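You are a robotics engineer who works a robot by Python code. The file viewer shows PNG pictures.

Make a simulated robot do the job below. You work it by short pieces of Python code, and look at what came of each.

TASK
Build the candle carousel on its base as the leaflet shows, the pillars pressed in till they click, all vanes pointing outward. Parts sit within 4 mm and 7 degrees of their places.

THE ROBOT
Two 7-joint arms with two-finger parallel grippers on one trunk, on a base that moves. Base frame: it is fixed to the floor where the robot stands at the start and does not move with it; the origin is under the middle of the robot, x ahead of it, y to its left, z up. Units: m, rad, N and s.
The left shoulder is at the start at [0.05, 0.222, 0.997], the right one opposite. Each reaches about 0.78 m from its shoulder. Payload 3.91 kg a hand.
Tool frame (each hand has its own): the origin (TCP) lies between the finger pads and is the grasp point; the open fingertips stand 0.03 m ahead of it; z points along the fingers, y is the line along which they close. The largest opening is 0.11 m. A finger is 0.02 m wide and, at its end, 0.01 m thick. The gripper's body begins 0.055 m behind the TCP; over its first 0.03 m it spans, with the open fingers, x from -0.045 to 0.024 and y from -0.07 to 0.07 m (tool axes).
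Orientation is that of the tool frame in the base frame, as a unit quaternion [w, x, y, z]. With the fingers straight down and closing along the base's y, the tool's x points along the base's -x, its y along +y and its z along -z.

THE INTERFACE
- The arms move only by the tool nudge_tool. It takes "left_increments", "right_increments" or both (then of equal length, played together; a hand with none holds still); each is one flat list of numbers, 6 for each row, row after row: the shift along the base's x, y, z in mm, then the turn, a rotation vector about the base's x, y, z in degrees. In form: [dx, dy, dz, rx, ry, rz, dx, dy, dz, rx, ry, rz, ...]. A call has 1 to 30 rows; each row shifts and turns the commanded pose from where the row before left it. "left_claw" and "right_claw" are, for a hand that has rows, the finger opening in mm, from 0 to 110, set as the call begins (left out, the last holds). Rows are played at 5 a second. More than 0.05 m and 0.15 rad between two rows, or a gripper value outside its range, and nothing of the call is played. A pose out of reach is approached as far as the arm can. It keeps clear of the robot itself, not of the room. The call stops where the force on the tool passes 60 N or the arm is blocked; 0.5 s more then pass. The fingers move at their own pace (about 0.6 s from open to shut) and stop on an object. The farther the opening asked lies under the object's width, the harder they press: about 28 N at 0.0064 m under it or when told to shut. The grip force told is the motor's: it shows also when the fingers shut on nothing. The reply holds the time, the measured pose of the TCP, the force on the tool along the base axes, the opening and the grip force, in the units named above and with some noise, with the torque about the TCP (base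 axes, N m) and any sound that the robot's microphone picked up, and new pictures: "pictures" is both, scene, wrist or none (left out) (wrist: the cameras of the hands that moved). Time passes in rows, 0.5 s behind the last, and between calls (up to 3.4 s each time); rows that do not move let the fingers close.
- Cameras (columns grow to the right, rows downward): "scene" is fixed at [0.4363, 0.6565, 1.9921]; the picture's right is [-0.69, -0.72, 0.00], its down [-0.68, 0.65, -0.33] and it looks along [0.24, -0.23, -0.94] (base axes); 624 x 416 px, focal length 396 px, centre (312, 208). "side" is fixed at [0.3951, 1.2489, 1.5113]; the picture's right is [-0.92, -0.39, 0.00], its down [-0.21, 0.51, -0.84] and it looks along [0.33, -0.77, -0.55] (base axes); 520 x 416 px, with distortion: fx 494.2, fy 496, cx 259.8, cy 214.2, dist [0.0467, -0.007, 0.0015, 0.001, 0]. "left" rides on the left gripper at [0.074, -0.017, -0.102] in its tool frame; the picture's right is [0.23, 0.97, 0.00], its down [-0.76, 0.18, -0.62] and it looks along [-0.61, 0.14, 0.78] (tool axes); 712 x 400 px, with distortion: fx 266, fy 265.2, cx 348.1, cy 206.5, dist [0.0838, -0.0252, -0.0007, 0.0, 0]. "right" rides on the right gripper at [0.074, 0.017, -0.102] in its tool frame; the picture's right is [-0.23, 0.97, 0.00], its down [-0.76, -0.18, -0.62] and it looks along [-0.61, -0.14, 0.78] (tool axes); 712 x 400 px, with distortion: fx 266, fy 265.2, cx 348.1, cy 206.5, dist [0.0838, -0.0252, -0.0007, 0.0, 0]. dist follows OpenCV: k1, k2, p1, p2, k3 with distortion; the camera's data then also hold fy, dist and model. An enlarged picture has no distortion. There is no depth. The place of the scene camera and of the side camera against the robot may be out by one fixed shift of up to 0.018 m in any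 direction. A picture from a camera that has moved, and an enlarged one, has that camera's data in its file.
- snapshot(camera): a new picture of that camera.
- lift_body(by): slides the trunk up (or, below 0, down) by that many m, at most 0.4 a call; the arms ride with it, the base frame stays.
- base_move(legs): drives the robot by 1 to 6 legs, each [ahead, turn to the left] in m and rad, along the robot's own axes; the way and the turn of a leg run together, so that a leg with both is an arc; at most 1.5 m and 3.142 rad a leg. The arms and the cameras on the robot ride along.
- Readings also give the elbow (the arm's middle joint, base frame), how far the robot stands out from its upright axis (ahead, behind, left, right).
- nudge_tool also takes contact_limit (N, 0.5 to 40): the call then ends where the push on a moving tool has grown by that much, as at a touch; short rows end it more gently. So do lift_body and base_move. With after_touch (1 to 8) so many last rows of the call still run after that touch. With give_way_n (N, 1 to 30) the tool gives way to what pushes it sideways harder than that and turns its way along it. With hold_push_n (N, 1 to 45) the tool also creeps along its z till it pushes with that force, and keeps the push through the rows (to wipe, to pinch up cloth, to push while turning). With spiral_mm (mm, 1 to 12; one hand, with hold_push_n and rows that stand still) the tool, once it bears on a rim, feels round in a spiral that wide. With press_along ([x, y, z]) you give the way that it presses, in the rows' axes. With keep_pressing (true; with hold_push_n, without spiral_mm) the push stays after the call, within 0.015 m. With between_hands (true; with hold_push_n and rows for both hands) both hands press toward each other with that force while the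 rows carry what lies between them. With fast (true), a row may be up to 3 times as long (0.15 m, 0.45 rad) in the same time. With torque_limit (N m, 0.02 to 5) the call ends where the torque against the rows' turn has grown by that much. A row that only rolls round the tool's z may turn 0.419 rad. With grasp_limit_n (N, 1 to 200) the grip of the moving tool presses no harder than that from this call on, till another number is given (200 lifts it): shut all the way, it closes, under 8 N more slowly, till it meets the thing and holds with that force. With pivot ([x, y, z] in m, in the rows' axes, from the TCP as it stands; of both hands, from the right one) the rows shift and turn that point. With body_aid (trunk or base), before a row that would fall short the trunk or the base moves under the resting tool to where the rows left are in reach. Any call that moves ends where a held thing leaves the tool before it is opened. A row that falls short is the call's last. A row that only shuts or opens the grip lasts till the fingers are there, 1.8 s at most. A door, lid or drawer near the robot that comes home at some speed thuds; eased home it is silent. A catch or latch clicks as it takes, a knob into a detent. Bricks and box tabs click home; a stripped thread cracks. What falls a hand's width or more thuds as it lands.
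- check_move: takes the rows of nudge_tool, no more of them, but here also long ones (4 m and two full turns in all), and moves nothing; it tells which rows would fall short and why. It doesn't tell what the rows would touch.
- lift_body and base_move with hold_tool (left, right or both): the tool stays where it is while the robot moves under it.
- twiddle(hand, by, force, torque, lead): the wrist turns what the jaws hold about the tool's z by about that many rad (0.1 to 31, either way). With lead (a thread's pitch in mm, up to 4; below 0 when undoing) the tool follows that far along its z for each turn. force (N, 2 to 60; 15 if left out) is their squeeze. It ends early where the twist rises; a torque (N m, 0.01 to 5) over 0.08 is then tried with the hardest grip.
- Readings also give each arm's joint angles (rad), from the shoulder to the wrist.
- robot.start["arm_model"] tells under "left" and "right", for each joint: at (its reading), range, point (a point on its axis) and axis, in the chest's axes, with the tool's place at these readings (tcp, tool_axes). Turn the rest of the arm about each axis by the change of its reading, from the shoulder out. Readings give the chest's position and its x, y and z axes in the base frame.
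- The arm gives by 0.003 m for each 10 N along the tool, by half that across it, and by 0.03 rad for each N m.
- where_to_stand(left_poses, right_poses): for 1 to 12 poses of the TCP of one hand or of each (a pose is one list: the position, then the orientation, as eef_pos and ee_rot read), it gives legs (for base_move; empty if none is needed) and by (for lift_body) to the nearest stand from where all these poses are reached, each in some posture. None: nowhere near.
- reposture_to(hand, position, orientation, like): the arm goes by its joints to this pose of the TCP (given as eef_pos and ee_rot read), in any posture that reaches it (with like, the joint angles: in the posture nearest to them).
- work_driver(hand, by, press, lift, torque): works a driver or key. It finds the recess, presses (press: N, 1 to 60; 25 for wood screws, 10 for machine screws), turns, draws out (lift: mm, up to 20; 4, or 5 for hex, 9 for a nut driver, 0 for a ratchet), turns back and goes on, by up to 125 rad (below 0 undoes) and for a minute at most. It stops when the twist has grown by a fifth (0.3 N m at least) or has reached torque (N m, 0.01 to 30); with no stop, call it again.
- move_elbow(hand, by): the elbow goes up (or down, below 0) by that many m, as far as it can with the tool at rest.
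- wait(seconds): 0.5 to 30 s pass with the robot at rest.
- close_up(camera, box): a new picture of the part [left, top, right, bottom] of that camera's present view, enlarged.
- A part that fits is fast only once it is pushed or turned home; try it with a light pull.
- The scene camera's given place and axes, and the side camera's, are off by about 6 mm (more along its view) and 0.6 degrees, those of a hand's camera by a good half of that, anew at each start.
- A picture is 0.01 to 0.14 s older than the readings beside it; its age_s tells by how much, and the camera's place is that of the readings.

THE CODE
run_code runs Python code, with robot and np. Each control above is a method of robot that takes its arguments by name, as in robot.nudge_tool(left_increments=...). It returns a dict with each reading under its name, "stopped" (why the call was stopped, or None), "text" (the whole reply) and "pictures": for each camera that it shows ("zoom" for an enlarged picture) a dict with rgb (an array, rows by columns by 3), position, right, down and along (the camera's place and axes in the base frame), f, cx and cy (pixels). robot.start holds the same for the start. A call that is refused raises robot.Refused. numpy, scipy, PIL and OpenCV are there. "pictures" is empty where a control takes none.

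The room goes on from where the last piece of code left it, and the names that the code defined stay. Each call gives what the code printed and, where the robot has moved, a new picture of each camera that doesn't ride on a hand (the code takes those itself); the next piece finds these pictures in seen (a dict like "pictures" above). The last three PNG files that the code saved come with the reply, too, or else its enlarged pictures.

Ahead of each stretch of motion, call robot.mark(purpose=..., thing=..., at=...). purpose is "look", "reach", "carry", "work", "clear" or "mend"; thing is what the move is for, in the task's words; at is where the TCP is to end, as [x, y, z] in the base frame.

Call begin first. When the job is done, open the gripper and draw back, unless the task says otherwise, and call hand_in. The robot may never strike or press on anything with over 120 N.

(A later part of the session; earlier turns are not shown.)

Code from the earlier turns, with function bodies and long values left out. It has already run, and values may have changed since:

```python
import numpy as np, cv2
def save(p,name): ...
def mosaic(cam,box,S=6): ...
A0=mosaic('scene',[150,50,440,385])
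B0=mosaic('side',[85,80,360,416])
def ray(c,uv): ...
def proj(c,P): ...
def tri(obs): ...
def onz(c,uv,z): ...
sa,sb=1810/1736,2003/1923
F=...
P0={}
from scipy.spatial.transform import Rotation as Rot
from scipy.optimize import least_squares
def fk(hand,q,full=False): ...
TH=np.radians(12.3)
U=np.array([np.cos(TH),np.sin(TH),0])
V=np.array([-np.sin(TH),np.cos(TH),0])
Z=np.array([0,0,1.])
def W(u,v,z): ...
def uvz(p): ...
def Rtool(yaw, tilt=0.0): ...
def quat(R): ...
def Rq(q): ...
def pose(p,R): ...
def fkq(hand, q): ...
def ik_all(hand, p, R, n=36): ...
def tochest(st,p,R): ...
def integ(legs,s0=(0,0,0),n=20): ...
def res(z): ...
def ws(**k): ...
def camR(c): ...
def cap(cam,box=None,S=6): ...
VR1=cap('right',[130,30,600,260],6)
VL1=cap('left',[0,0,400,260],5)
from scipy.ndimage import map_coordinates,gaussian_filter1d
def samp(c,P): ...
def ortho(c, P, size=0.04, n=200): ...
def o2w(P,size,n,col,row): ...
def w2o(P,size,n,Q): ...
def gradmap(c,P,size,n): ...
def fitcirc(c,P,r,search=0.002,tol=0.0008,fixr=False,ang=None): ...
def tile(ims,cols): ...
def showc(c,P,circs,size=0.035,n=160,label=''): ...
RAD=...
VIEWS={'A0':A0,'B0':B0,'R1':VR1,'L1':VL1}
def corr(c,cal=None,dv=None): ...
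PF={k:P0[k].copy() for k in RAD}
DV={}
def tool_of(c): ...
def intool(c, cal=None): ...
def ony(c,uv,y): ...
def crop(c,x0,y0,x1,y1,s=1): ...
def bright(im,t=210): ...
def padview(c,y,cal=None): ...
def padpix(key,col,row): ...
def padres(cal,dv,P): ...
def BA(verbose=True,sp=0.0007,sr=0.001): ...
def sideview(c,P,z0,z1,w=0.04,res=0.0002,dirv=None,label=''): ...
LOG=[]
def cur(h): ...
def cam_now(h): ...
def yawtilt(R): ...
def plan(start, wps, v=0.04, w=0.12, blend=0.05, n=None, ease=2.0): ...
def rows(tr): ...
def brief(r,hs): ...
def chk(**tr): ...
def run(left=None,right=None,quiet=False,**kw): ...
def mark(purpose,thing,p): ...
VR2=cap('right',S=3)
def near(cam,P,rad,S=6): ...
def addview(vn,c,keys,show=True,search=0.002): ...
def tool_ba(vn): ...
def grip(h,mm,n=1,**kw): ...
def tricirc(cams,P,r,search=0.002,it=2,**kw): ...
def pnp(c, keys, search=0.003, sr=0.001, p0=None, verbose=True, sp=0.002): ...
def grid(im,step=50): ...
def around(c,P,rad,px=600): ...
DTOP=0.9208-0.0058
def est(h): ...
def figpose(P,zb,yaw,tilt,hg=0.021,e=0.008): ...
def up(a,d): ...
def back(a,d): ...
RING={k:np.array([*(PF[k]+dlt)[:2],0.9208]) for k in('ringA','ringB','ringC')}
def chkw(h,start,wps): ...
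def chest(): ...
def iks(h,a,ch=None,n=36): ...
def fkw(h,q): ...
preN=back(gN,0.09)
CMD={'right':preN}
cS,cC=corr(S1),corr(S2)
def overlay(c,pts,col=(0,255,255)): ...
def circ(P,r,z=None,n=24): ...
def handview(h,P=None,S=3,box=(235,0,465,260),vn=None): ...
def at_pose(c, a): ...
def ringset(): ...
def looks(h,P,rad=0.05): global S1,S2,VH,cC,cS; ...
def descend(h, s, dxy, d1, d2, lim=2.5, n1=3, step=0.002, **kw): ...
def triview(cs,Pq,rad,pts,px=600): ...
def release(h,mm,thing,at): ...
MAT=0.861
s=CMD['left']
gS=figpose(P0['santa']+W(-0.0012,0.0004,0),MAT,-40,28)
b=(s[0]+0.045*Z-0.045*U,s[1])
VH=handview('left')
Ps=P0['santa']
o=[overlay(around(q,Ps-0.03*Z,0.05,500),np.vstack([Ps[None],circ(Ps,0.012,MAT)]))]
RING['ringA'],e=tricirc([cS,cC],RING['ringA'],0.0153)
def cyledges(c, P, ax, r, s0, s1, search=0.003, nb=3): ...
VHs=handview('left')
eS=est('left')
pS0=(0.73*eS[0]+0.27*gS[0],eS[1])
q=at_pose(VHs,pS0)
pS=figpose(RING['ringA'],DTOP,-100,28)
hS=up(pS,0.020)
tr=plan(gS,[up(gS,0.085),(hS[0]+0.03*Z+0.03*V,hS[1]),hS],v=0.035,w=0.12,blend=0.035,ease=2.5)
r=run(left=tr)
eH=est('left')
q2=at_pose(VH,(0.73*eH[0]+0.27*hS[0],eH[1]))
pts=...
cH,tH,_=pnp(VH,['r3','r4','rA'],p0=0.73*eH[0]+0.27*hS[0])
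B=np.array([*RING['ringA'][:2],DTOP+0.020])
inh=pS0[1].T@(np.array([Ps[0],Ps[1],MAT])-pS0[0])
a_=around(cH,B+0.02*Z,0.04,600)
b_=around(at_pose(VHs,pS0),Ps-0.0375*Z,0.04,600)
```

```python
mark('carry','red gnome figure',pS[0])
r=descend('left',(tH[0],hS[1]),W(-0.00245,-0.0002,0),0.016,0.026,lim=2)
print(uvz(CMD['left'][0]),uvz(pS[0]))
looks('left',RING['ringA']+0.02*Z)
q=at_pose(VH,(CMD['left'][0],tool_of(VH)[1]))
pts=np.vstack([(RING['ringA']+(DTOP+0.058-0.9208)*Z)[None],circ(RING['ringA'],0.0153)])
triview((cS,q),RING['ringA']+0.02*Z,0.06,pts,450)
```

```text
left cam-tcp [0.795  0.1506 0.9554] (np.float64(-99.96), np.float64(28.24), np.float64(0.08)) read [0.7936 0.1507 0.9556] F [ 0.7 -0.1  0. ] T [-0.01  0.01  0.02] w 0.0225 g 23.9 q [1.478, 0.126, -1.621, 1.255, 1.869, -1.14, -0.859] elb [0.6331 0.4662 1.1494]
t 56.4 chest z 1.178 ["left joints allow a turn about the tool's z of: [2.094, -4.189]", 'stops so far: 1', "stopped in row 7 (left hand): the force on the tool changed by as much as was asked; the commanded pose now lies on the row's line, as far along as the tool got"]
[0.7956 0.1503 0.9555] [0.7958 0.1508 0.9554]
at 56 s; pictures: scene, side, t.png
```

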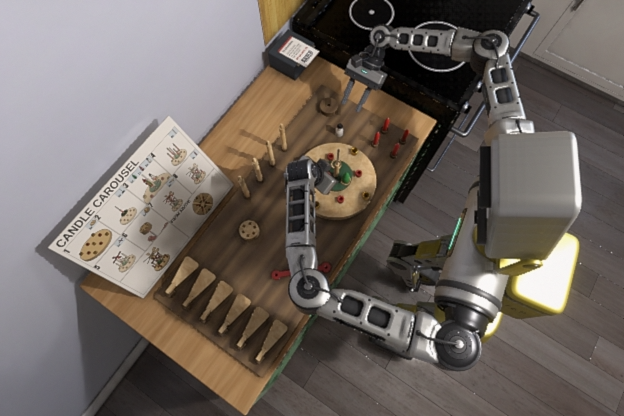

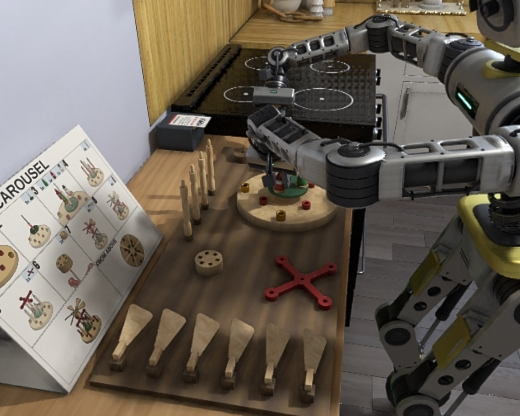

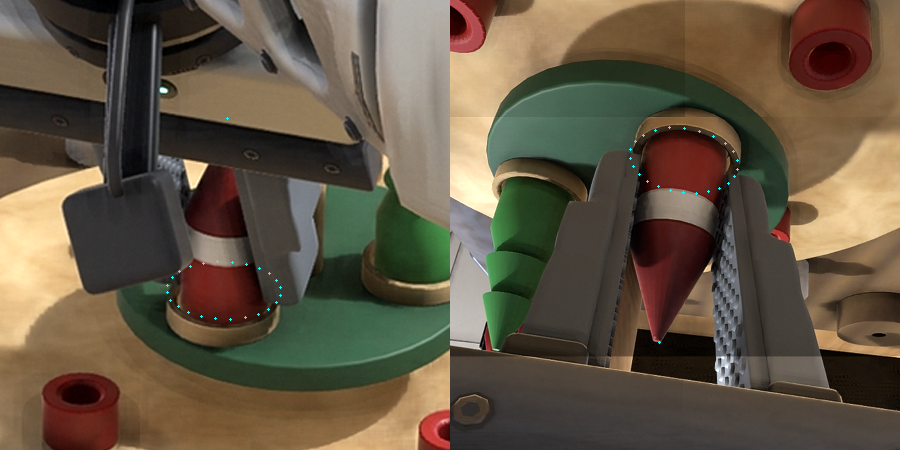

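```python
s=CMD['left'];b=(s[0]+0.05*Z+0.05*V+0.008*U,s[1]);parkL=(W(0.60,0.56,1.13),Rtool(15,0))
trL=plan(s,[b,(W(0.74,0.36,1.08),Rtool(-55,15)),parkL],v=0.04,w=0.135,blend=0.035,ease=2.0)
sR=(0.5*tool_ba('R5')[0]+0.25*est('right')[0]+0.25*preN[0],preN[1]);gN=figpose(PF['snow'],MAT,-90,-42)
trR=plan(sR,[gN],v=0.015,ease=2);trR=[trR[0]]*(len(trL)-len(trR))+trR
chk(left=trL,right=trR)
release('left',36,'red gnome figure',parkL[0])
r=run(left=trL[:8],quiet=True) if False else None
mark('reach','snowman figure',gN[0])
r=run(left=trL,right=trR);CMD['left']=parkL;CMD['right']=gN
VH=handview('right');q=at_pose(VH,(gN[0],tool_of(VH)[1]))
looks(None,PF['ctr']+0.03*Z,0.06)
o=[overlay(around(q,PF['snow']-0.03*Z,0.05,500),np.vstack([circ(PF['snow'],0.0058),circ(PF['snow'],0.012,MAT)]))]
pts=np.vstack([circ(RING['ringB'],0.0153),circ(RING['ringA'],0.0153),circ(RING['ringC'],0.0153)])
for c in(cS,cC): o.append(overlay(around(c,PF['ctr']+0.03*Z,0.06,500),pts))
save(tile(o,3),'t.png')
```

```text
20 rows: every row is in reach
opened 0.036 None
left cam-tcp [0.6003 0.5601 1.1301] (np.float64(15.17), np.float64(-0.05), np.float64(-0.49)) read [0.6003 0.5601 1.1297] F [-0.5 -0.5 -0.1] T [-0.01 -0.01 -0.02] w 0.036 g 0.1 q [2.155, 1.367, -1.691, 2.075, 1.909, -1.901, 0.871] elb [0.3682 0.6993 1.2205]
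right cam-tcp [ 0.8568 -0.0527  0.8968] (np.float64(-90.01), np.float64(-41.92), np.float64(-0.03)) read [ 0.8572 -0.0525  0.8976] F [ 0.   0.  -0.1] T [-0.02 -0.02  0.01] w 0.0404 g 0.0 q [1.48, 1.075, -1.915, 1.314, -0.682, 1.007, -1.59] elb [ 0.609  -0.2593  1.1556]
t 61.3 chest z 1.1776 ["left joints allow a turn about the tool's z of: [3.84, -2.094]", "right joints allow a turn about the tool's z of: [4.887, -1.396]", 'stops so far: 1']
at 61 s; pictures: scene, side, t.png
```

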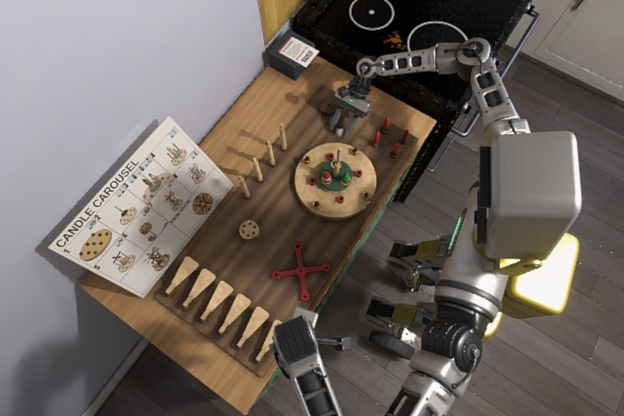

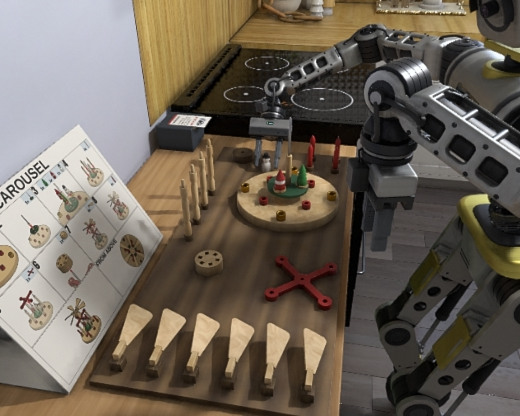

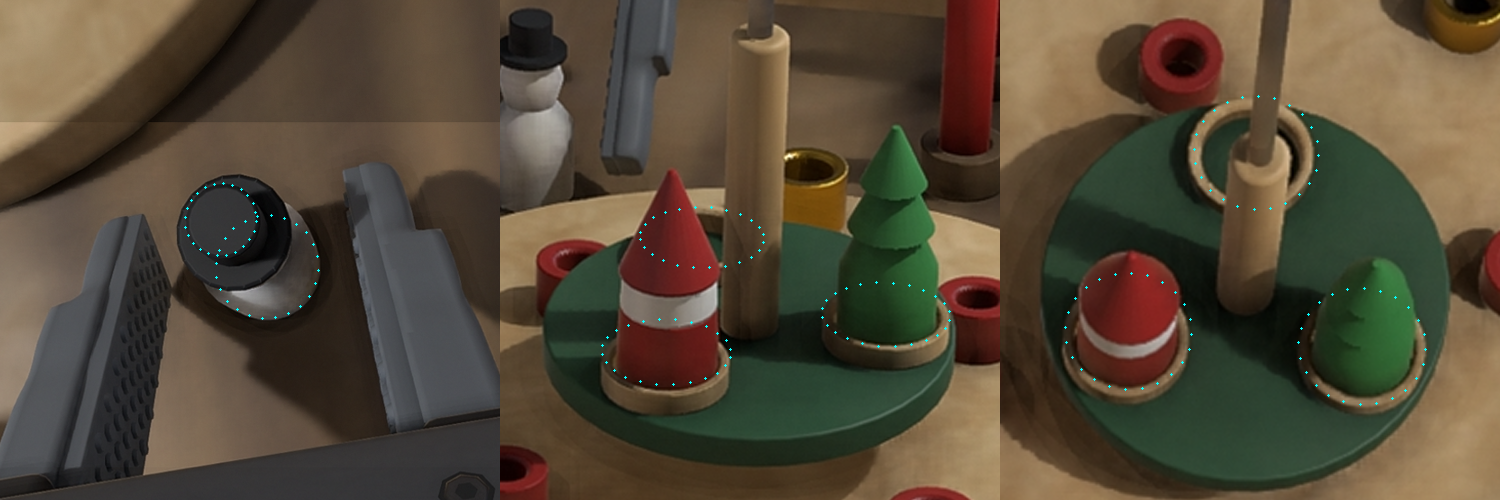

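```python
Pc=RING['ringC'].copy();Pc[2]=0.9215
Q,r_,e=fitcirc(cC,Pc,0.0153,search=0.003);print(uvz(Q),r_);RING['ringC']=Q
r=grip('right',14)
pN=figpose(RING['ringC'],DTOP+0.0005,-78,-42);hN=up(pN,0.02)
tr=plan(gN,[up(gN,0.085),(hN[0]+0.015*Z-0.02*V+0.008*U,hN[1]),hN],v=0.028,w=0.12,blend=0.03,ease=2.5)
chk(right=tr)
assert 0.02<r['right_grip_width']<0.026
mark('carry','snowman figure',hN[0])
r=run(right=tr);CMD['right']=hN
looks('right',RING['ringC']+0.04*Z)
eH=est('right');q2=at_pose(VH,(0.73*eH[0]+0.27*hN[0],eH[1]))
B=np.array([*RING['ringC'][:2],DTOP+0.0205]);HAT=PF['snow'][2]-MAT
pts=np.vstack([circ(B+HAT*Z,0.0058),circ(B,0.012),circ(RING['ringC'],0.0153),circ(PF['r3'],0.0102),circ(PF['r4'],0.0102),circ(PF['r1'],0.0102),circ(PF['r2'],0.0102)])
triview((cS,cC,q2),RING['ringC']+0.03*Z,0.07,pts)
```

```text
[0.7944 0.0846 0.9215] 0.015370990828035171
right cam-tcp [ 0.8569 -0.0527  0.8966] (np.float64(-90.01), np.float64(-41.9), np.float64(-0.03)) read [ 0.8572 -0.0525  0.8974] F [-0.7 -0.2 -0.3] T [-0.01 -0.01  0.01] w 0.0224 g 22.6 q [1.48, 1.073, -1.915, 1.314, -0.682, 1.007, -1.59] elb [ 0.609  -0.2593  1.1556]
t 61.9 chest z 1.1776 ["right joints allow a turn about the tool's z of: [4.887, -1.396]", 'stops so far: 1']
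11 rows: every row is in reach
right cam-tcp [0.7973 0.0708 0.9721] (np.float64(-78.09), np.float64(-41.81), np.float64(-0.04)) read [0.7958 0.0717 0.9728] F [ 0.7 -0.1  0.1] T [-0.01 -0.03  0.01] w 0.0224 g 22.8 q [1.702, 1.004, -1.948, 1.703, -0.813, 0.955, -1.269] elb [ 0.6221 -0.2469  1.1918]
t 64.5 chest z 1.1751 ["right joints allow a turn about the tool's z of: [4.538, -1.745]", 'stops so far: 1']
at 64 s; pictures: scene, side, t.png
```

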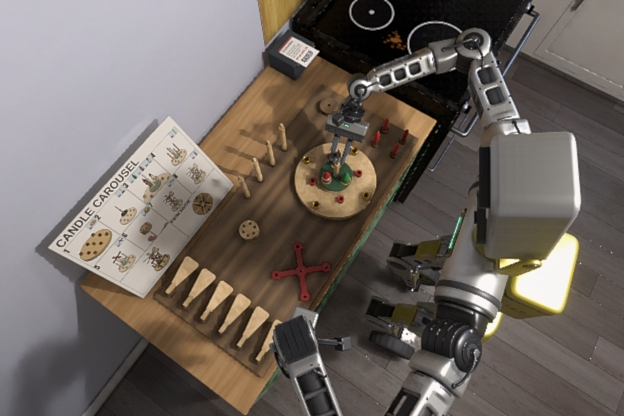

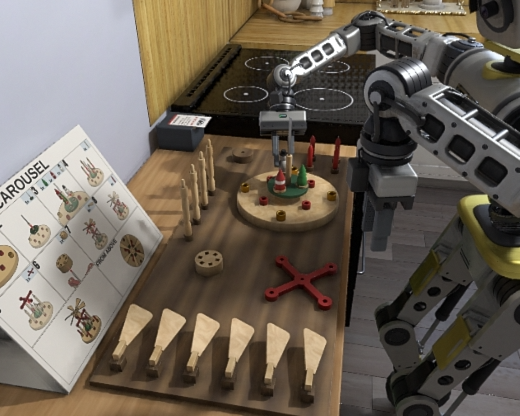

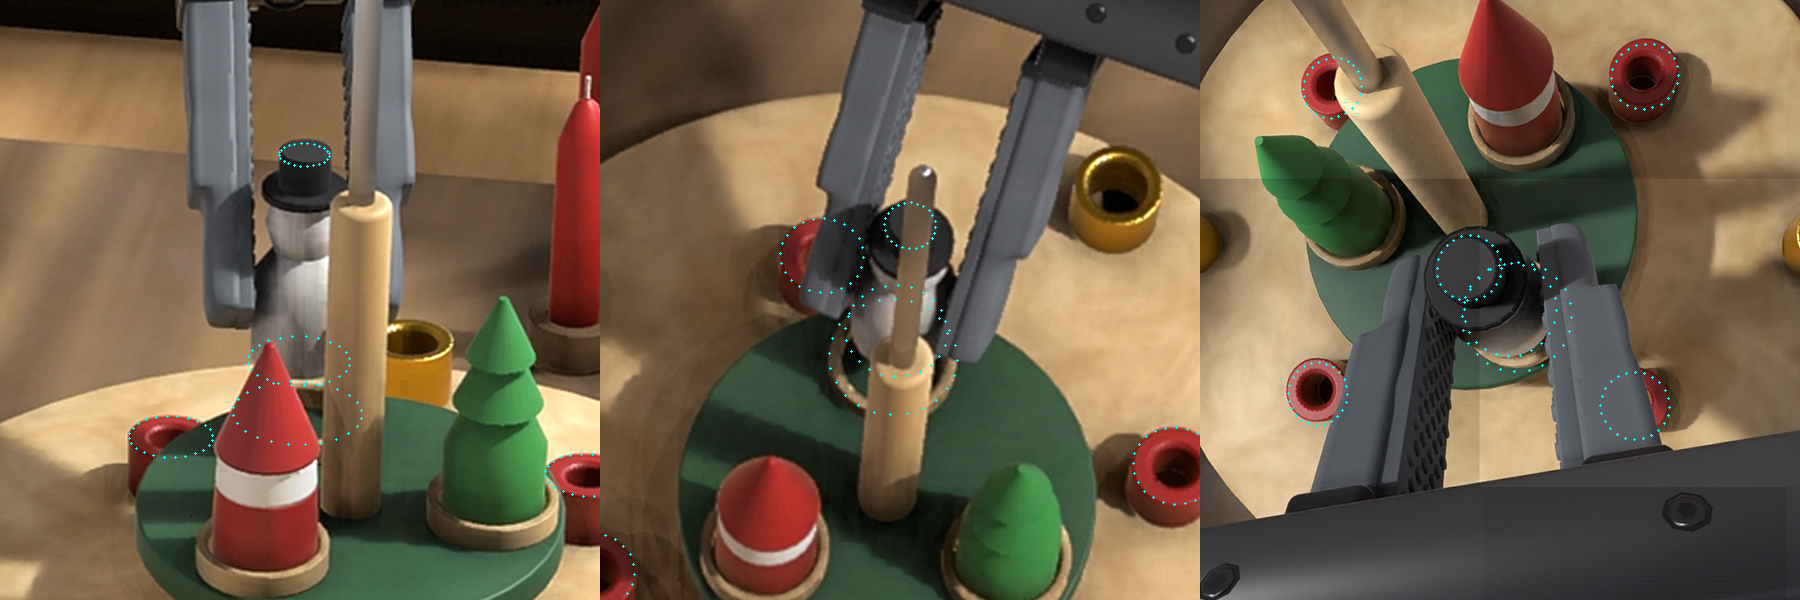

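```python
VIEWS['R6']=VH;addview('R6',VH,['r2','r4'])
cH,tH,_=pnp(VH,['r2','r4'],p0=0.73*eH[0]+0.27*hN[0])
Q,e=tricirc([cS,cH],B+HAT*Z,0.0058);off=Q-(B+HAT*Z);print(uvz(off)*1000,e)
assert np.linalg.norm(off[:2])<0.0025
mark('carry','snowman figure',pN[0])
r=descend('right',(tH[0],hN[1]),np.array([-off[0],-off[1],0]),0.015,0.026,lim=2)
print(uvz(CMD['right'][0]),uvz(pN[0]))
looks('right',RING['ringC']+0.03*Z)
q=at_pose(VH,(CMD['right'][0],tool_of(VH)[1]))
pts=np.vstack([circ(B+(HAT-0.0205)*Z,0.0058),circ(RING['ringC'],0.0153)])
triview((cS,cC,q),RING['ringC']+0.025*Z,0.05,pts,450)
```

```text
r2 [-0.29  1.52] 10.15 | r4 [0.01 1.45] 10.49 | 
pnp [ 0.8 -1.1 -0.7  0.1 -0.1  0.5] res mm [0.06 0.06] tcp [0.7974 0.0693 0.9718] (np.float64(-78.06), np.float64(-41.81), np.float64(-0.03))
[-0.0653 -1.1776  0.4918] [0.04 0.04]
right cam-tcp [0.797  0.071  0.9555] (np.float64(-78.29), np.float64(-41.8), np.float64(-0.02)) read [0.7959 0.0718 0.9565] F [ 0.  -0.4  1. ] T [-0.01  0.   -0.03] w 0.0224 g 22.7 q [1.66, 0.991, -1.948, 1.691, -0.82, 0.927, -1.29] elb [ 0.6271 -0.244   1.187 ]
t 66.2 chest z 1.175 ["right joints allow a turn about the tool's z of: [4.538, -1.745]", 'stops so far: 1', "stopped in row 6 (right hand): the force on the tool changed by as much as was asked; the commanded pose now lies on the row's line, as far along as the tool got"]
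[0.7975 0.0705 0.9559] [0.7974 0.0702 0.9528]
at 66 s; pictures: scene, side, t.png
```

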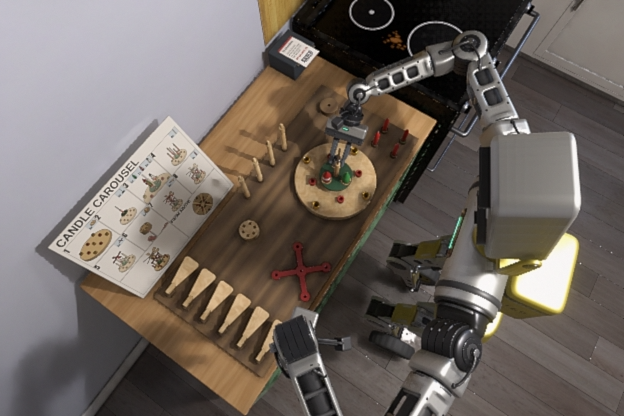

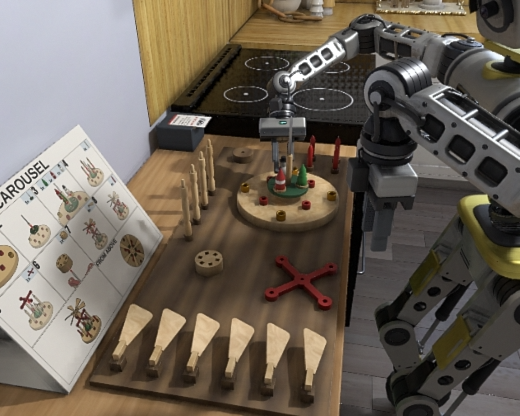

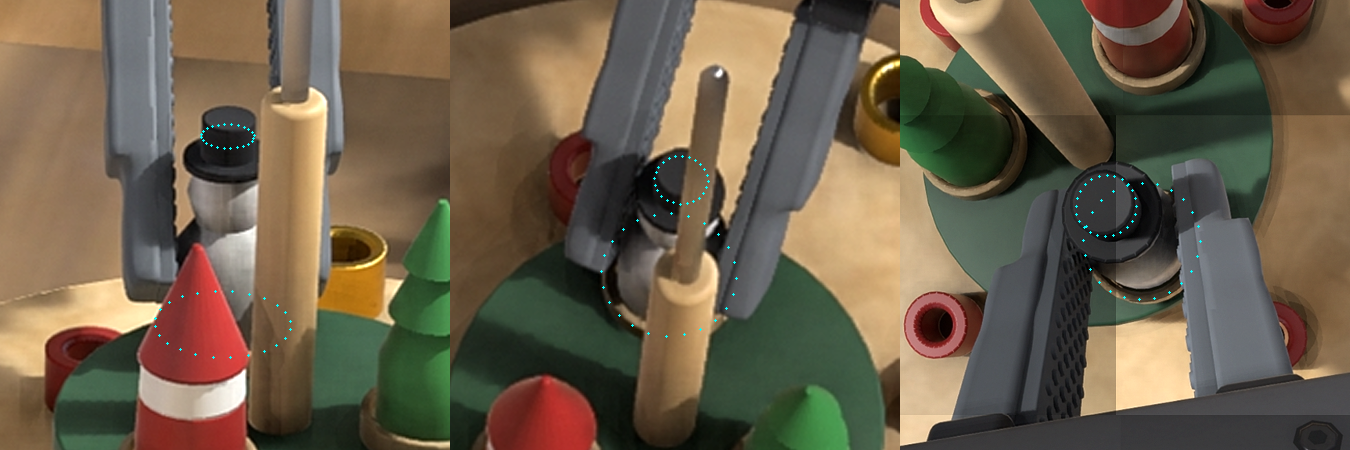

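```python
eH=est('right');cH,tH,_=pnp(VH,['r2','r4'],p0=0.73*eH[0]+0.27*CMD['right'][0])
Q,e=tricirc([cS,cH],B+(HAT-0.016)*Z,0.0058);print('hat',uvz(Q),'bottom z',Q[2]-HAT,e)
for nm,c in(('hand',cH),('scene',cC)):
    for z in(0.920,0.9215):
        D_,r_,e=fitcirc(c,W(0.778,0.112,z-0.0058),0.05,search=0.003,tol=0.001);print(nm,z,'disc',uvz(D_),r_)
Pc=W(0.7944,0.083,0.920)
ims=[showc(c,Pc,[(Pc,0.0153),(Pc,0.0128)],0.05,500) for c in(cH,cC)]+[showc(cH,Q-HAT*Z+0.001*Z,[(Q,0.012)],0.05,500)]
save(tile(ims,3),'t.png')
```

```text
pnp [ 0.4 -0.2 -0.3  0.3 -0.2  1.4] res mm [0.15 0.14] tcp [0.7971 0.0709 0.9555] (np.float64(-78.21), np.float64(-41.81), np.float64(0.0))
hat [0.7941 0.085  0.9733] bottom z 0.9196848343877927 [0.06 0.06]
hand 0.92 disc [0.778  0.1117 0.9142] 0.0495311610474684
hand 0.9215 disc [0.7787 0.111  0.9157] 0.049343537613184135
scene 0.92 disc [0.7774 0.1126 0.9142] 0.04993439131325545
scene 0.9215 disc [0.7771 0.1132 0.9157] 0.049846493451272206
at 66 s; pictures: t.png
```

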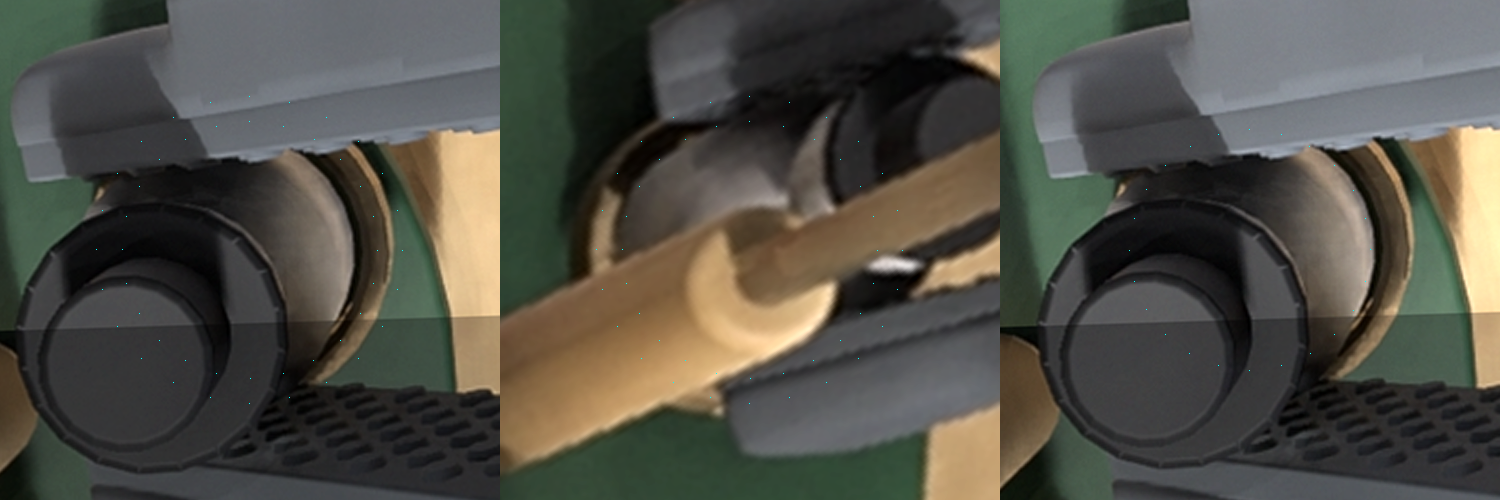

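```python
s=CMD['right'];a=(s[0]-0.0012*V+0.0002*U+0.0003*Z,s[1])
tr=[s,a]+plan(a,[up(a,-0.008)],n=5,ease=0.5)[1:]
mark('carry','snowman figure',pN[0]-0.001*V)
r=run(right=tr,contact_limit=3)
CMD['right']=(np.array([*a[0][:2],est('right')[0][2]]),s[1])
looks('right',RING['ringC']+0.03*Z)
eH=est('right');cH,tH,_=pnp(VH,['r2','r4'],p0=0.73*eH[0]+0.27*CMD['right'][0])
Q,e=tricirc([cS,cH],B+(HAT-0.021)*Z,0.0058,search=0.003);print('hat',uvz(Q),'bottom z',Q[2]-HAT,e)
triview((cS,cC,cH),RING['ringC']+0.025*Z,0.05,None,450)
```

```text
right cam-tcp [0.7985 0.0711 0.9509] (np.float64(-78.26), np.float64(-41.76), np.float64(-0.06)) read [0.7967 0.0702 0.9512] F [ 0.7 -0.2  0.1] T [0.03 0.01 0.01] w 0.0224 g 22.5 q [1.646, 0.991, -1.946, 1.681, -0.822, 0.923, -1.302] elb [ 0.6246 -0.2438  1.1833]
t 68.1 chest z 1.175 ["right joints allow a turn about the tool's z of: [4.712, -1.745]", 'stops so far: 1', "stopped in row 6 (right hand): the force on the tool changed by as much as was asked; the commanded pose now lies on the row's line, as far along as the tool got"]
pnp [ 0.4 -0.5 -0.5  0.3 -0.2  1.2] res mm [0.13 0.13] tcp [0.798  0.0695 0.9504] (np.float64(-78.19), np.float64(-41.77), np.float64(-0.04))
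hat [0.7949 0.0836 0.9682] bottom z 0.9145794636690194 [0.07 0.07]
at 68 s; pictures: scene, side, t.png
```

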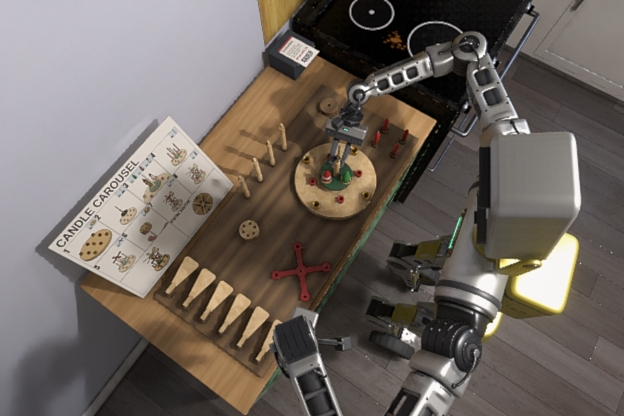

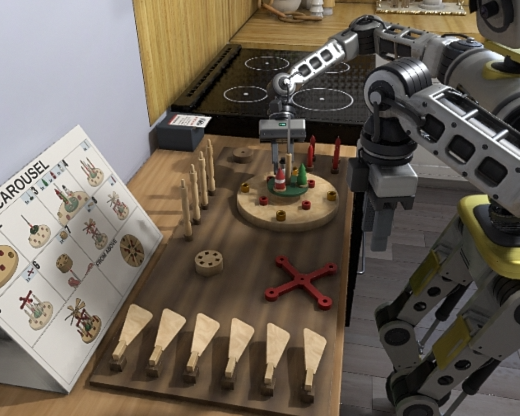

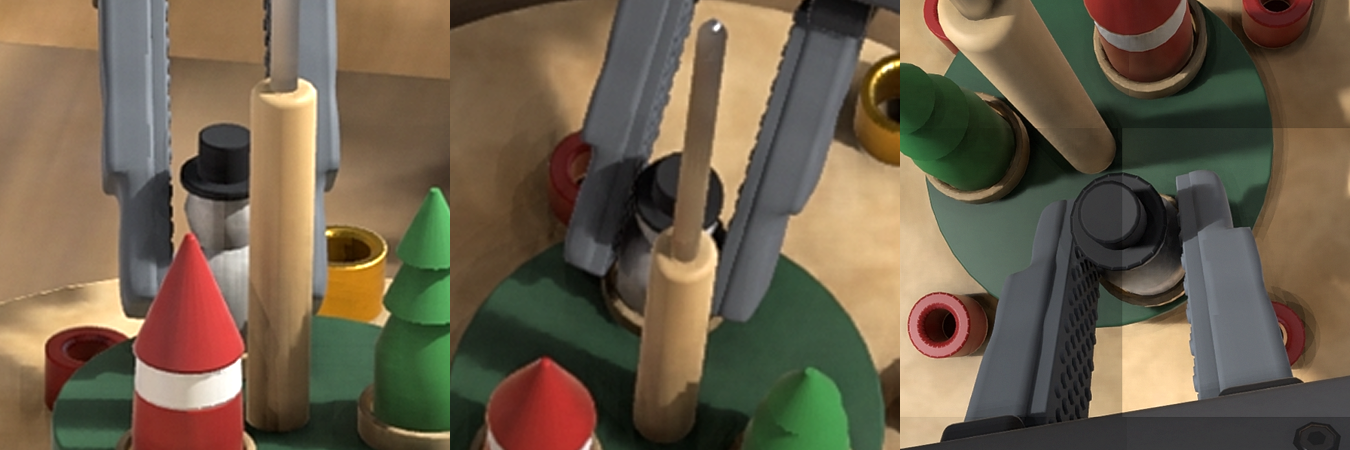

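```python
s=CMD['right'];b=back(s,0.06);parkR=(W(0.69,-0.14,1.09),Rtool(-100,-35))
tr=plan(s,[(b[0]+0.01*Z,b[1]),parkR],v=0.035,w=0.12,blend=0.03);chk(right=tr)
release('right',36,'snowman figure',parkR[0])
r=run(right=tr);CMD['right']=parkR
def turn_base(dh,purpose,thing,h='left'):
    c0,R0_=chest();Rz=Rot.from_euler('z',dh).as_matrix()
    mark(purpose,thing,c0+Rz@(CMD[h][0]-c0))
    r=robot.base_move(legs=[[0.0,float(dh)]]);brief(r,['left','right']);c1,R1_=chest()
    dR=R1_@R0_.T;an=np.arctan2(dR[1,0],dR[0,0]);Rz=Rot.from_euler('z',an).as_matrix()
    for k in CMD:
        p=c1+Rz@(CMD[k][0]-c0);p[2]=CMD[k][0][2];e=est(k);print(k,'pred-est',uvz(p-e[0])*1000,np.degrees(Rot.from_matrix(Rz@CMD[k][1]@e[1].T).as_rotvec()));CMD[k]=(e[0],Rz@CMD[k][1])
    print('chest',uvz(c1),np.degrees(np.arctan2(R1_[1,0],R1_[0,0])-TH));return r
r=turn_base(-0.71,'reach','pillars')
```

```text
11 rows: every row is in reach
opened 0.0364 None
right cam-tcp [ 0.6892 -0.1395  1.0929] (np.float64(-100.15), np.float64(-34.92), np.float64(-0.17)) read [ 0.6884 -0.1393  1.0917] F [0.1 0.8 0.5] T [ 0.01 -0.   -0.01] w 0.0364 g 0.1 q [2.098, 1.815, -1.754, 2.037, -1.028, 1.564, -0.908] elb [ 0.413  -0.3337  1.1471]
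t 71.2 chest z 1.1779 ["right joints allow a turn about the tool's z of: [4.014, -2.094]", 'stops so far: 1']
left cam-tcp [0.7835 0.2953 1.1303] (np.float64(-25.12), np.float64(-0.07), np.float64(-0.17)) read [0.7828 0.2948 1.1299] F [-0.3  0.6 -0.3] T [ 0.01 -0.03 -0.02] w 0.036 g 0.0 q [2.152, 1.367, -1.691, 2.077, 1.906, -1.899, 0.869] elb [0.6955 0.5502 1.2203]
right cam-tcp [ 0.4019 -0.2964  1.0911] (np.float64(-140.21), np.float64(-34.88), np.float64(-0.23)) read [ 0.4002 -0.2955  1.0921] F [-0.4  0.5 -0.3] T [0.01 0.01 0.02] w 0.0364 g 0.0 q [2.094, 1.813, -1.752, 2.037, -1.026, 1.562, -0.911] elb [ 0.065  -0.2673  1.1509]
t 73.6 chest z 1.1779 ['stops so far: 1']
right pred-est [-0.5977 -2.145  -1.6306] [-0.0443 -0.2542  0.1629]
left pred-est [-1.02    0.4757  0.0972] [ 0.1473 -0.1042  0.069 ]
chest [0.3284 0.1785 1.1779] -31.307488943286277
at 74 s; pictures: scene, side
```

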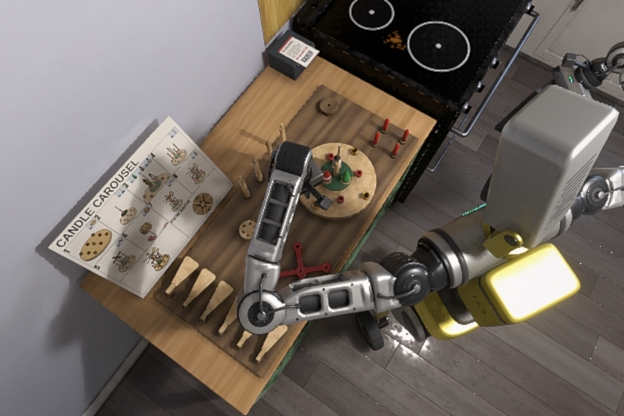

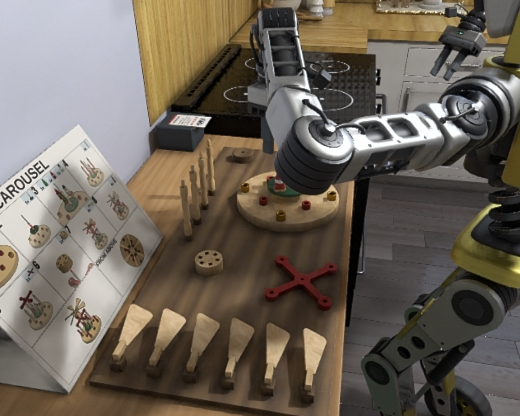

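```python
VL5=cap('left',[0,0,712,270],3)
save(cv2.resize(VL5['rgb'],None,fx=0.55,fy=0.55,interpolation=cv2.INTER_AREA),'t.png')
cc=corr(VL5)
print({k:np.round(proj(cc,PF[k])*0.55) for k in('r1','r3','r4','g3','g4','hub','x1','x4','p1')})
```

```text
{'r1': array([288., 246.]), 'r3': array([340.,  75.]), 'r4': array([406., 222.]), 'g3': array([451., 140.]), 'g4': array([378., 295.]), 'hub': array([700., 243.]), 'x1': array([631.,  52.]), 'x4': array([789.,  21.]), 'p1': array([376., 467.])}
at 74 s; pictures: t.png
```

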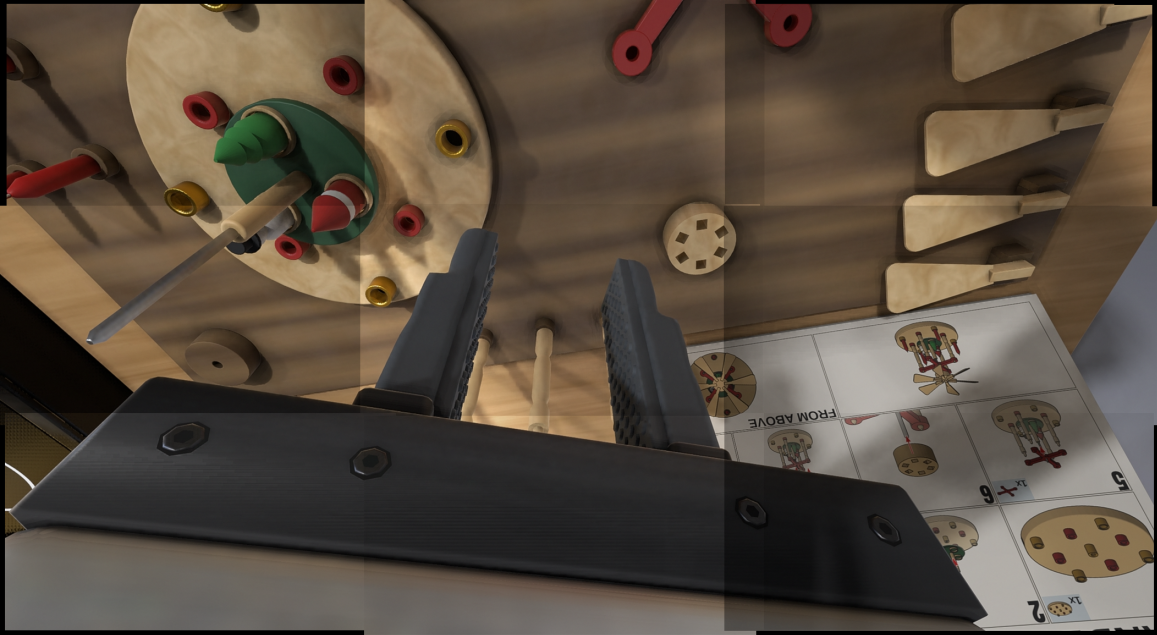

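```python
ims=addview('L5',VL5,['r2','r3','r4','g1','g3','g4','hub','x1'],search=0.003)
BA(sp=0.0009,sr=0.0012)
cA,cB=corr(A0),corr(B0);cL=corr(VL1,None,DV['L1']);cR=corr(VR1,None,DV['R1']);cR2=corr(VR2,None,DV['R2'])
def fitaxis(cams,P,r,bands,search=0.002,tilt=True,verbose=False):
    # P: point on the axis at the reference height; bands: (s0,s1) along z from P, per camera if a dict
    P=np.array(P,float);ax=Z.copy()
    for it in range(2):
        A=[];b=[];rr=[]
        for i,c in enumerate(cams):
            for s0,s1 in (bands[i] if isinstance(bands,dict) else bands):
                for Q,hw,off,D,e in cyledges(c,P,ax,r,s0,s1,search=search if it==0 else 0.001,nb=1):
                    s=(s0+s1)/2;A.append([e[0],e[1],e[0]*s,e[1]*s]);b.append(off);rr.append(hw)
        A=np.array(A);b=np.array(b);t0=ax[:2]/ax[2]
        f=lambda x:np.r_[(A@x-b)/0.00015,(t0+x[2:])/(0.02 if tilt else 0.001),x[:2]/0.005]
        s_=least_squares(f,np.zeros(4),loss='soft_l1',x_scale=0.001);x=s_.x
        P[:2]+=x[:2];ax=np.r_[t0+x[2:],1];ax/=np.linalg.norm(ax)
    if verbose: print('  res',np.round(s_.fun[:len(b)]*0.15,2),'r',np.round(np.array(rr)*1000,2))
    return P,ax
PIL={}
for k in('p1','p2','p3','p4'):
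    P=tri([(cA,np.array(F[k][0])*sa),(cB,np.array(F[k][1])*sb)])[0];P[2]=0.96
    PIL[k],ax=fitaxis([cA,cB],P,0.008,[(-0.08,-0.068),(-0.04,-0.025),(-0.025,-0.008),(0.02,0.03)],verbose=True);print(k,uvz(PIL[k]),np.degrees(uvz(ax)[:2]))
GZ=0.976;PZ=GZ+0.026
def at(P,z,yaw=0,tilt=0): return (np.array([P[0],P[1],z]),Rtool(yaw,tilt))
sL=(tool_ba('L5')[0],CMD['left'][1]);print(uvz(sL[0]),uvz(CMD['left'][0]))
seq=[]
for p,rr in(('p4','r3'),('p3','r4'),('p1','r2'),('p2','r1')):
    seq+=[at(PIL[p],1.07),at(PIL[p],GZ),at(PIL[p],1.07),at(PF[rr],1.07),at(PF[rr],PZ-0.005),at(PF[rr],1.10)]
chkw('left',sL,seq)
```

```text
r2 [ 1.09 -0.78] 10.41 | r3 [ 1.08 -0.54] 10.34 | r4 [ 1.31 -0.6 ] 10.24 | g1 [ 1.34 -1.03] 10.54 | g3 [1.42 0.06] 10.75 | g4 [ 1.81 -0.69] 10.73 | hub [1.83 0.7 ] 28.22 | x1 [0.93 0.76] 12.82 | 
A0 21 rms mm 0.09 max spin_tip 0.25 
B0 20 rms mm 0.07 max spin_tip 0.18 
R1 15 rms mm 0.10 max g3 0.34 [ 0.3  0.2  0.4  1.1  0.3 -0.9]
L1 8 rms mm 0.11 max x0 0.25 [ 0.1 -0.2  0.  -0.9  0.1  0.6]
R2 5 rms mm 0.03 max p1 0.06 [ 0.2  1.2 -0.3  0.5 -0.1  0.4]
R5 3 rms mm 0.04 max r2 0.06 [-0.3 -0.2  0.9  0.4  0.8 -0.4]
R3 3 rms mm 0.02 max ringB 0.02 [ 0.8  0.   0.4  0.  -0.4  0.1]
L4 2 rms mm 0.05 max r3 0.08 [-0.8  0.3 -0.8  0.3 -0.2 -0.6]
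R6 2 rms mm 0.03 max r2 0.06 [ 0.2 -1.   0.1 -0.2 -0.1  0.5]
L5 8 rms mm 0.11 max r4 0.24 [-0.4 -0.3 -1.  -0.2  0.3  0. ]
extra 1.9
scene [-7.3  4.2 -4.4  3.5  1.7  7.2] +- [2.2 2.  1.4 1.6 1.9 1.1]
side [ -3.9  -2.1 -12.5  -6.    1.6   4.6] +- [1.4 1.2 1.6 0.9 1.1 1. ]
left [ 4.8 -1.3  4.6  3.6 -1.8  2.8] +- [0.2 0.2 0.7 1.6 1.3 0.9]
right [ 0.6 -0.2 -5.6  0.1 -0.1  4.1] +- [0.3 0.2 0.7 1.4 1.5 1. ]
ctr [0.7782 0.1122 0.9057] [0.4319 0.417  0.7617] pad [19.4581  0.7538  4.2011]
  res [-0.07  0.08  0.07 -0.08 -0.06  0.06  0.06 -0.05] r [8.05 7.65 7.65 7.95 7.87 7.65 7.65 7.9 ]
p1 [0.9727 0.1058 0.96  ] [ 0.0783 -0.2118]
  res [-0.05  0.08  0.04 -0.06 -0.13  0.55  0.02 -0.07] r [8.05 7.65 7.65 7.97 7.75 7.97 7.65 7.95]
p2 [0.9732 0.1708 0.96  ] [ 0.1614 -0.2944]
  res [-0.07  0.06  0.1  -0.08  0.01 -0.   -0.01  0.01] r [8.15 7.65 7.65 8.   8.15 7.65 7.65 7.92]
p3 [0.9737 0.2357 0.96  ] [-0.0808 -0.0356]
  res [-0.07  0.04  0.15 -0.09 -0.06  0.03  0.11 -0.07] r [8.15 7.65 7.65 7.8  8.1  7.65 7.67 7.85]
p4 [0.9742 0.3005 0.96  ] [-0.0761 -0.1635]
[0.783  0.2951 1.1292] [0.783  0.2954 1.1299]
left every row is in reach
at 74 s; pictures: scene, side
```

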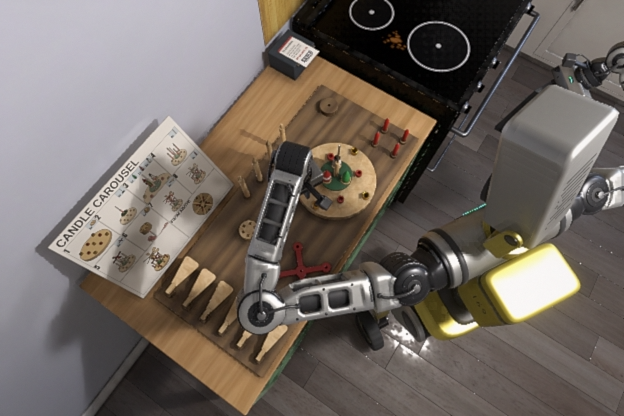

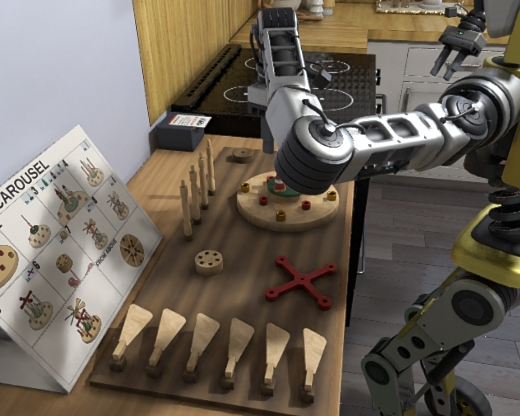

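```python
def see_pillar(h,P,zc):
    # pillar between the open fingers: sideways offset seen by the hand camera
    global VH
    VH=handview(h);e=est(h);pt=(0.6*e[0]+0.4*CMD[h][0],e[1]);q=at_pose(VH,pt)
    o=cyledges(q,np.array([P[0],P[1],zc]),Z,0.008,-0.004,0.004,nb=1,search=0.003)[0]
    d=pt[1].T@(o[0]-pt[0]);print('pillar in tool',np.round(d*1000,2),'r',round(o[1]*1000,2));return q,d,pt
gP=at(PIL['p4'],GZ)
tr=plan(sL,[(gP[0]+0.065*Z-0.02*U,Rtool(0)),gP],v=0.035,blend=0.03,ease=2.5);chk(left=tr)
mark('reach','pillar',gP[0])
r=run(left=tr);CMD['left']=gP
q,d,pt=see_pillar('left',PIL['p4'],0.987)
looks(None,PIL['p4'],0.09)
triview((q,cS),PIL['p4'],0.09,np.vstack([circ(PIL['p4'],0.008,0.9965),circ(PIL['p4'],0.008,0.874)]),550)
```

```text
10 rows: every row is in reach
left cam-tcp [0.9741 0.3008 0.9754] (np.float64(-0.31), np.float64(-0.21), np.float64(-0.06)) read [0.9745 0.3001 0.9751] F [-0.1 -0.9 -0.4] T [-0.02  0.01  0.  ] w 0.036 g 0.1 q [1.751, 1.086, -1.878, 1.3, 1.693, -1.452, 0.735] elb [0.7487 0.4771 1.197 ]
t 75.9 chest z 1.1759 ["left joints allow a turn about the tool's z of: [3.665, -2.269]", 'stops so far: 1']
pillar in tool [  0.4    1.23 -11.32] r 8.0
at 76 s; pictures: scene, side, t.png
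```

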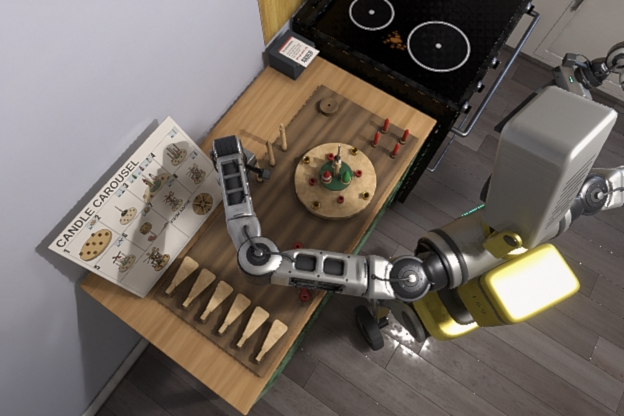

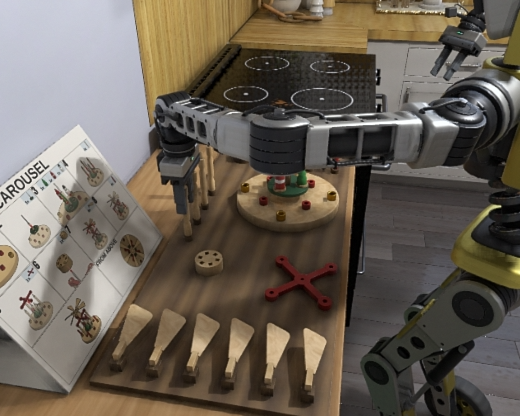

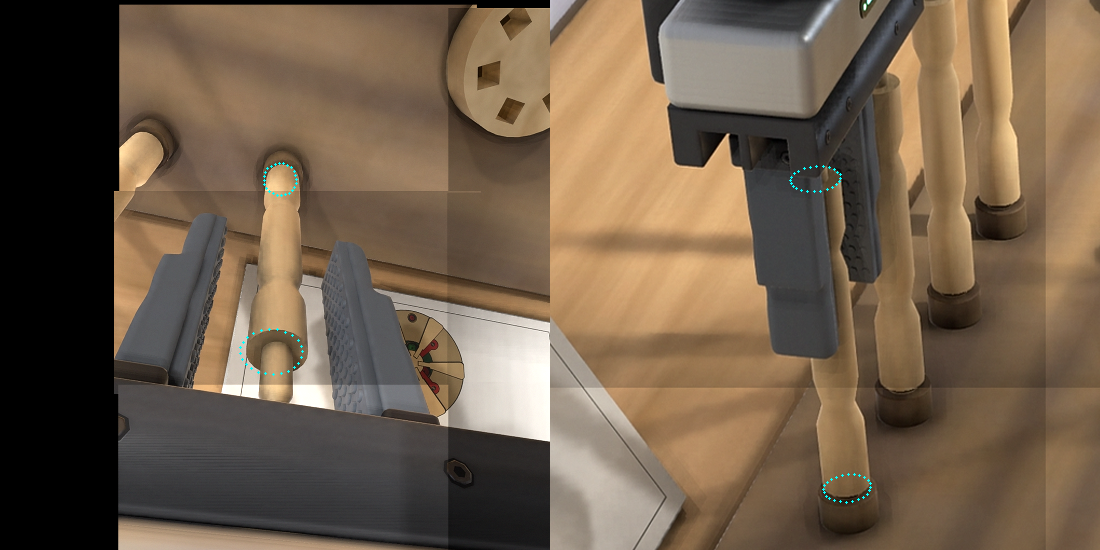

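```python
def close_on(h,dy,mm=0,dx=0):
    p,R=CMD[h];p2=p+R[:,1]*dy+R[:,0]*dx
    r=robot.nudge_tool(**{h+'_increments':rows([(p,R),(p2,R)])+[0.0]*12,h+'_claw':mm});brief(r,[h]);CMD[h]=(p2,R);return r
r=close_on('left',d[1])
assert 0.012<r['left_grip_width']<0.018
s=gP;hP=at(PF['r3'],PZ+0.025)
tr=plan(s,[up(s,0.022)],n=3,ease=1)[:-1]+plan(up(s,0.022),[up(s,0.08),(W(0.76,0.23,1.056),Rtool(0)),up(hP,0.02),hP],v=0.035,blend=0.03,ease=1.8)
chk(left=tr)
mark('carry','pillar',hP[0])
r=run(left=tr);CMD['left']=hP
looks('left',PF['r3']+0.03*Z)
e=est('left');q=at_pose(VH,(0.7*e[0]+0.3*hP[0],e[1]))
pts=np.vstack([circ(PF['r3'],0.008,0.874+0.051),circ(PF['r3'],0.0102),circ(PF['r4'],0.0102),circ(PF['r2'],0.0102),circ(PF['g3'],0.0106)])
triview((cS,cC,q),PF['r3']+0.03*Z,0.07,pts)
```

```text
left cam-tcp [0.9756 0.3016 0.9759] (np.float64(0.25), np.float64(-0.17), np.float64(-0.01)) read [0.9748 0.301  0.9759] F [-0.6  0.6 -0.7] T [0.   0.01 0.02] w 0.0146 g 28.2 q [1.749, 1.087, -1.876, 1.3, 1.693, -1.454, 0.742] elb [0.7492 0.4804 1.1989]
t 76.5 chest z 1.1759 ["left joints allow a turn about the tool's z of: [3.665, -2.269]", 'stops so far: 1']
16 rows: every row is in reach
left cam-tcp [0.7278 0.1637 1.0288] (np.float64(0.22), np.float64(-0.14), np.float64(-0.17)) read [0.7271 0.1641 1.0287] F [ 0.2 -0.2  0. ] T [-0.01  0.02  0.03] w 0.0146 g 28.3 q [1.918, 0.97, -1.815, 2.199, 1.758, -1.492, 1.747] elb [0.7592 0.4524 1.2359]
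t 80.2 chest z 1.1778 ["left joints allow a turn about the tool's z of: [4.712, -1.222]", 'stops so far: 1']
at 80 s; pictures: scene, side, t.png
```

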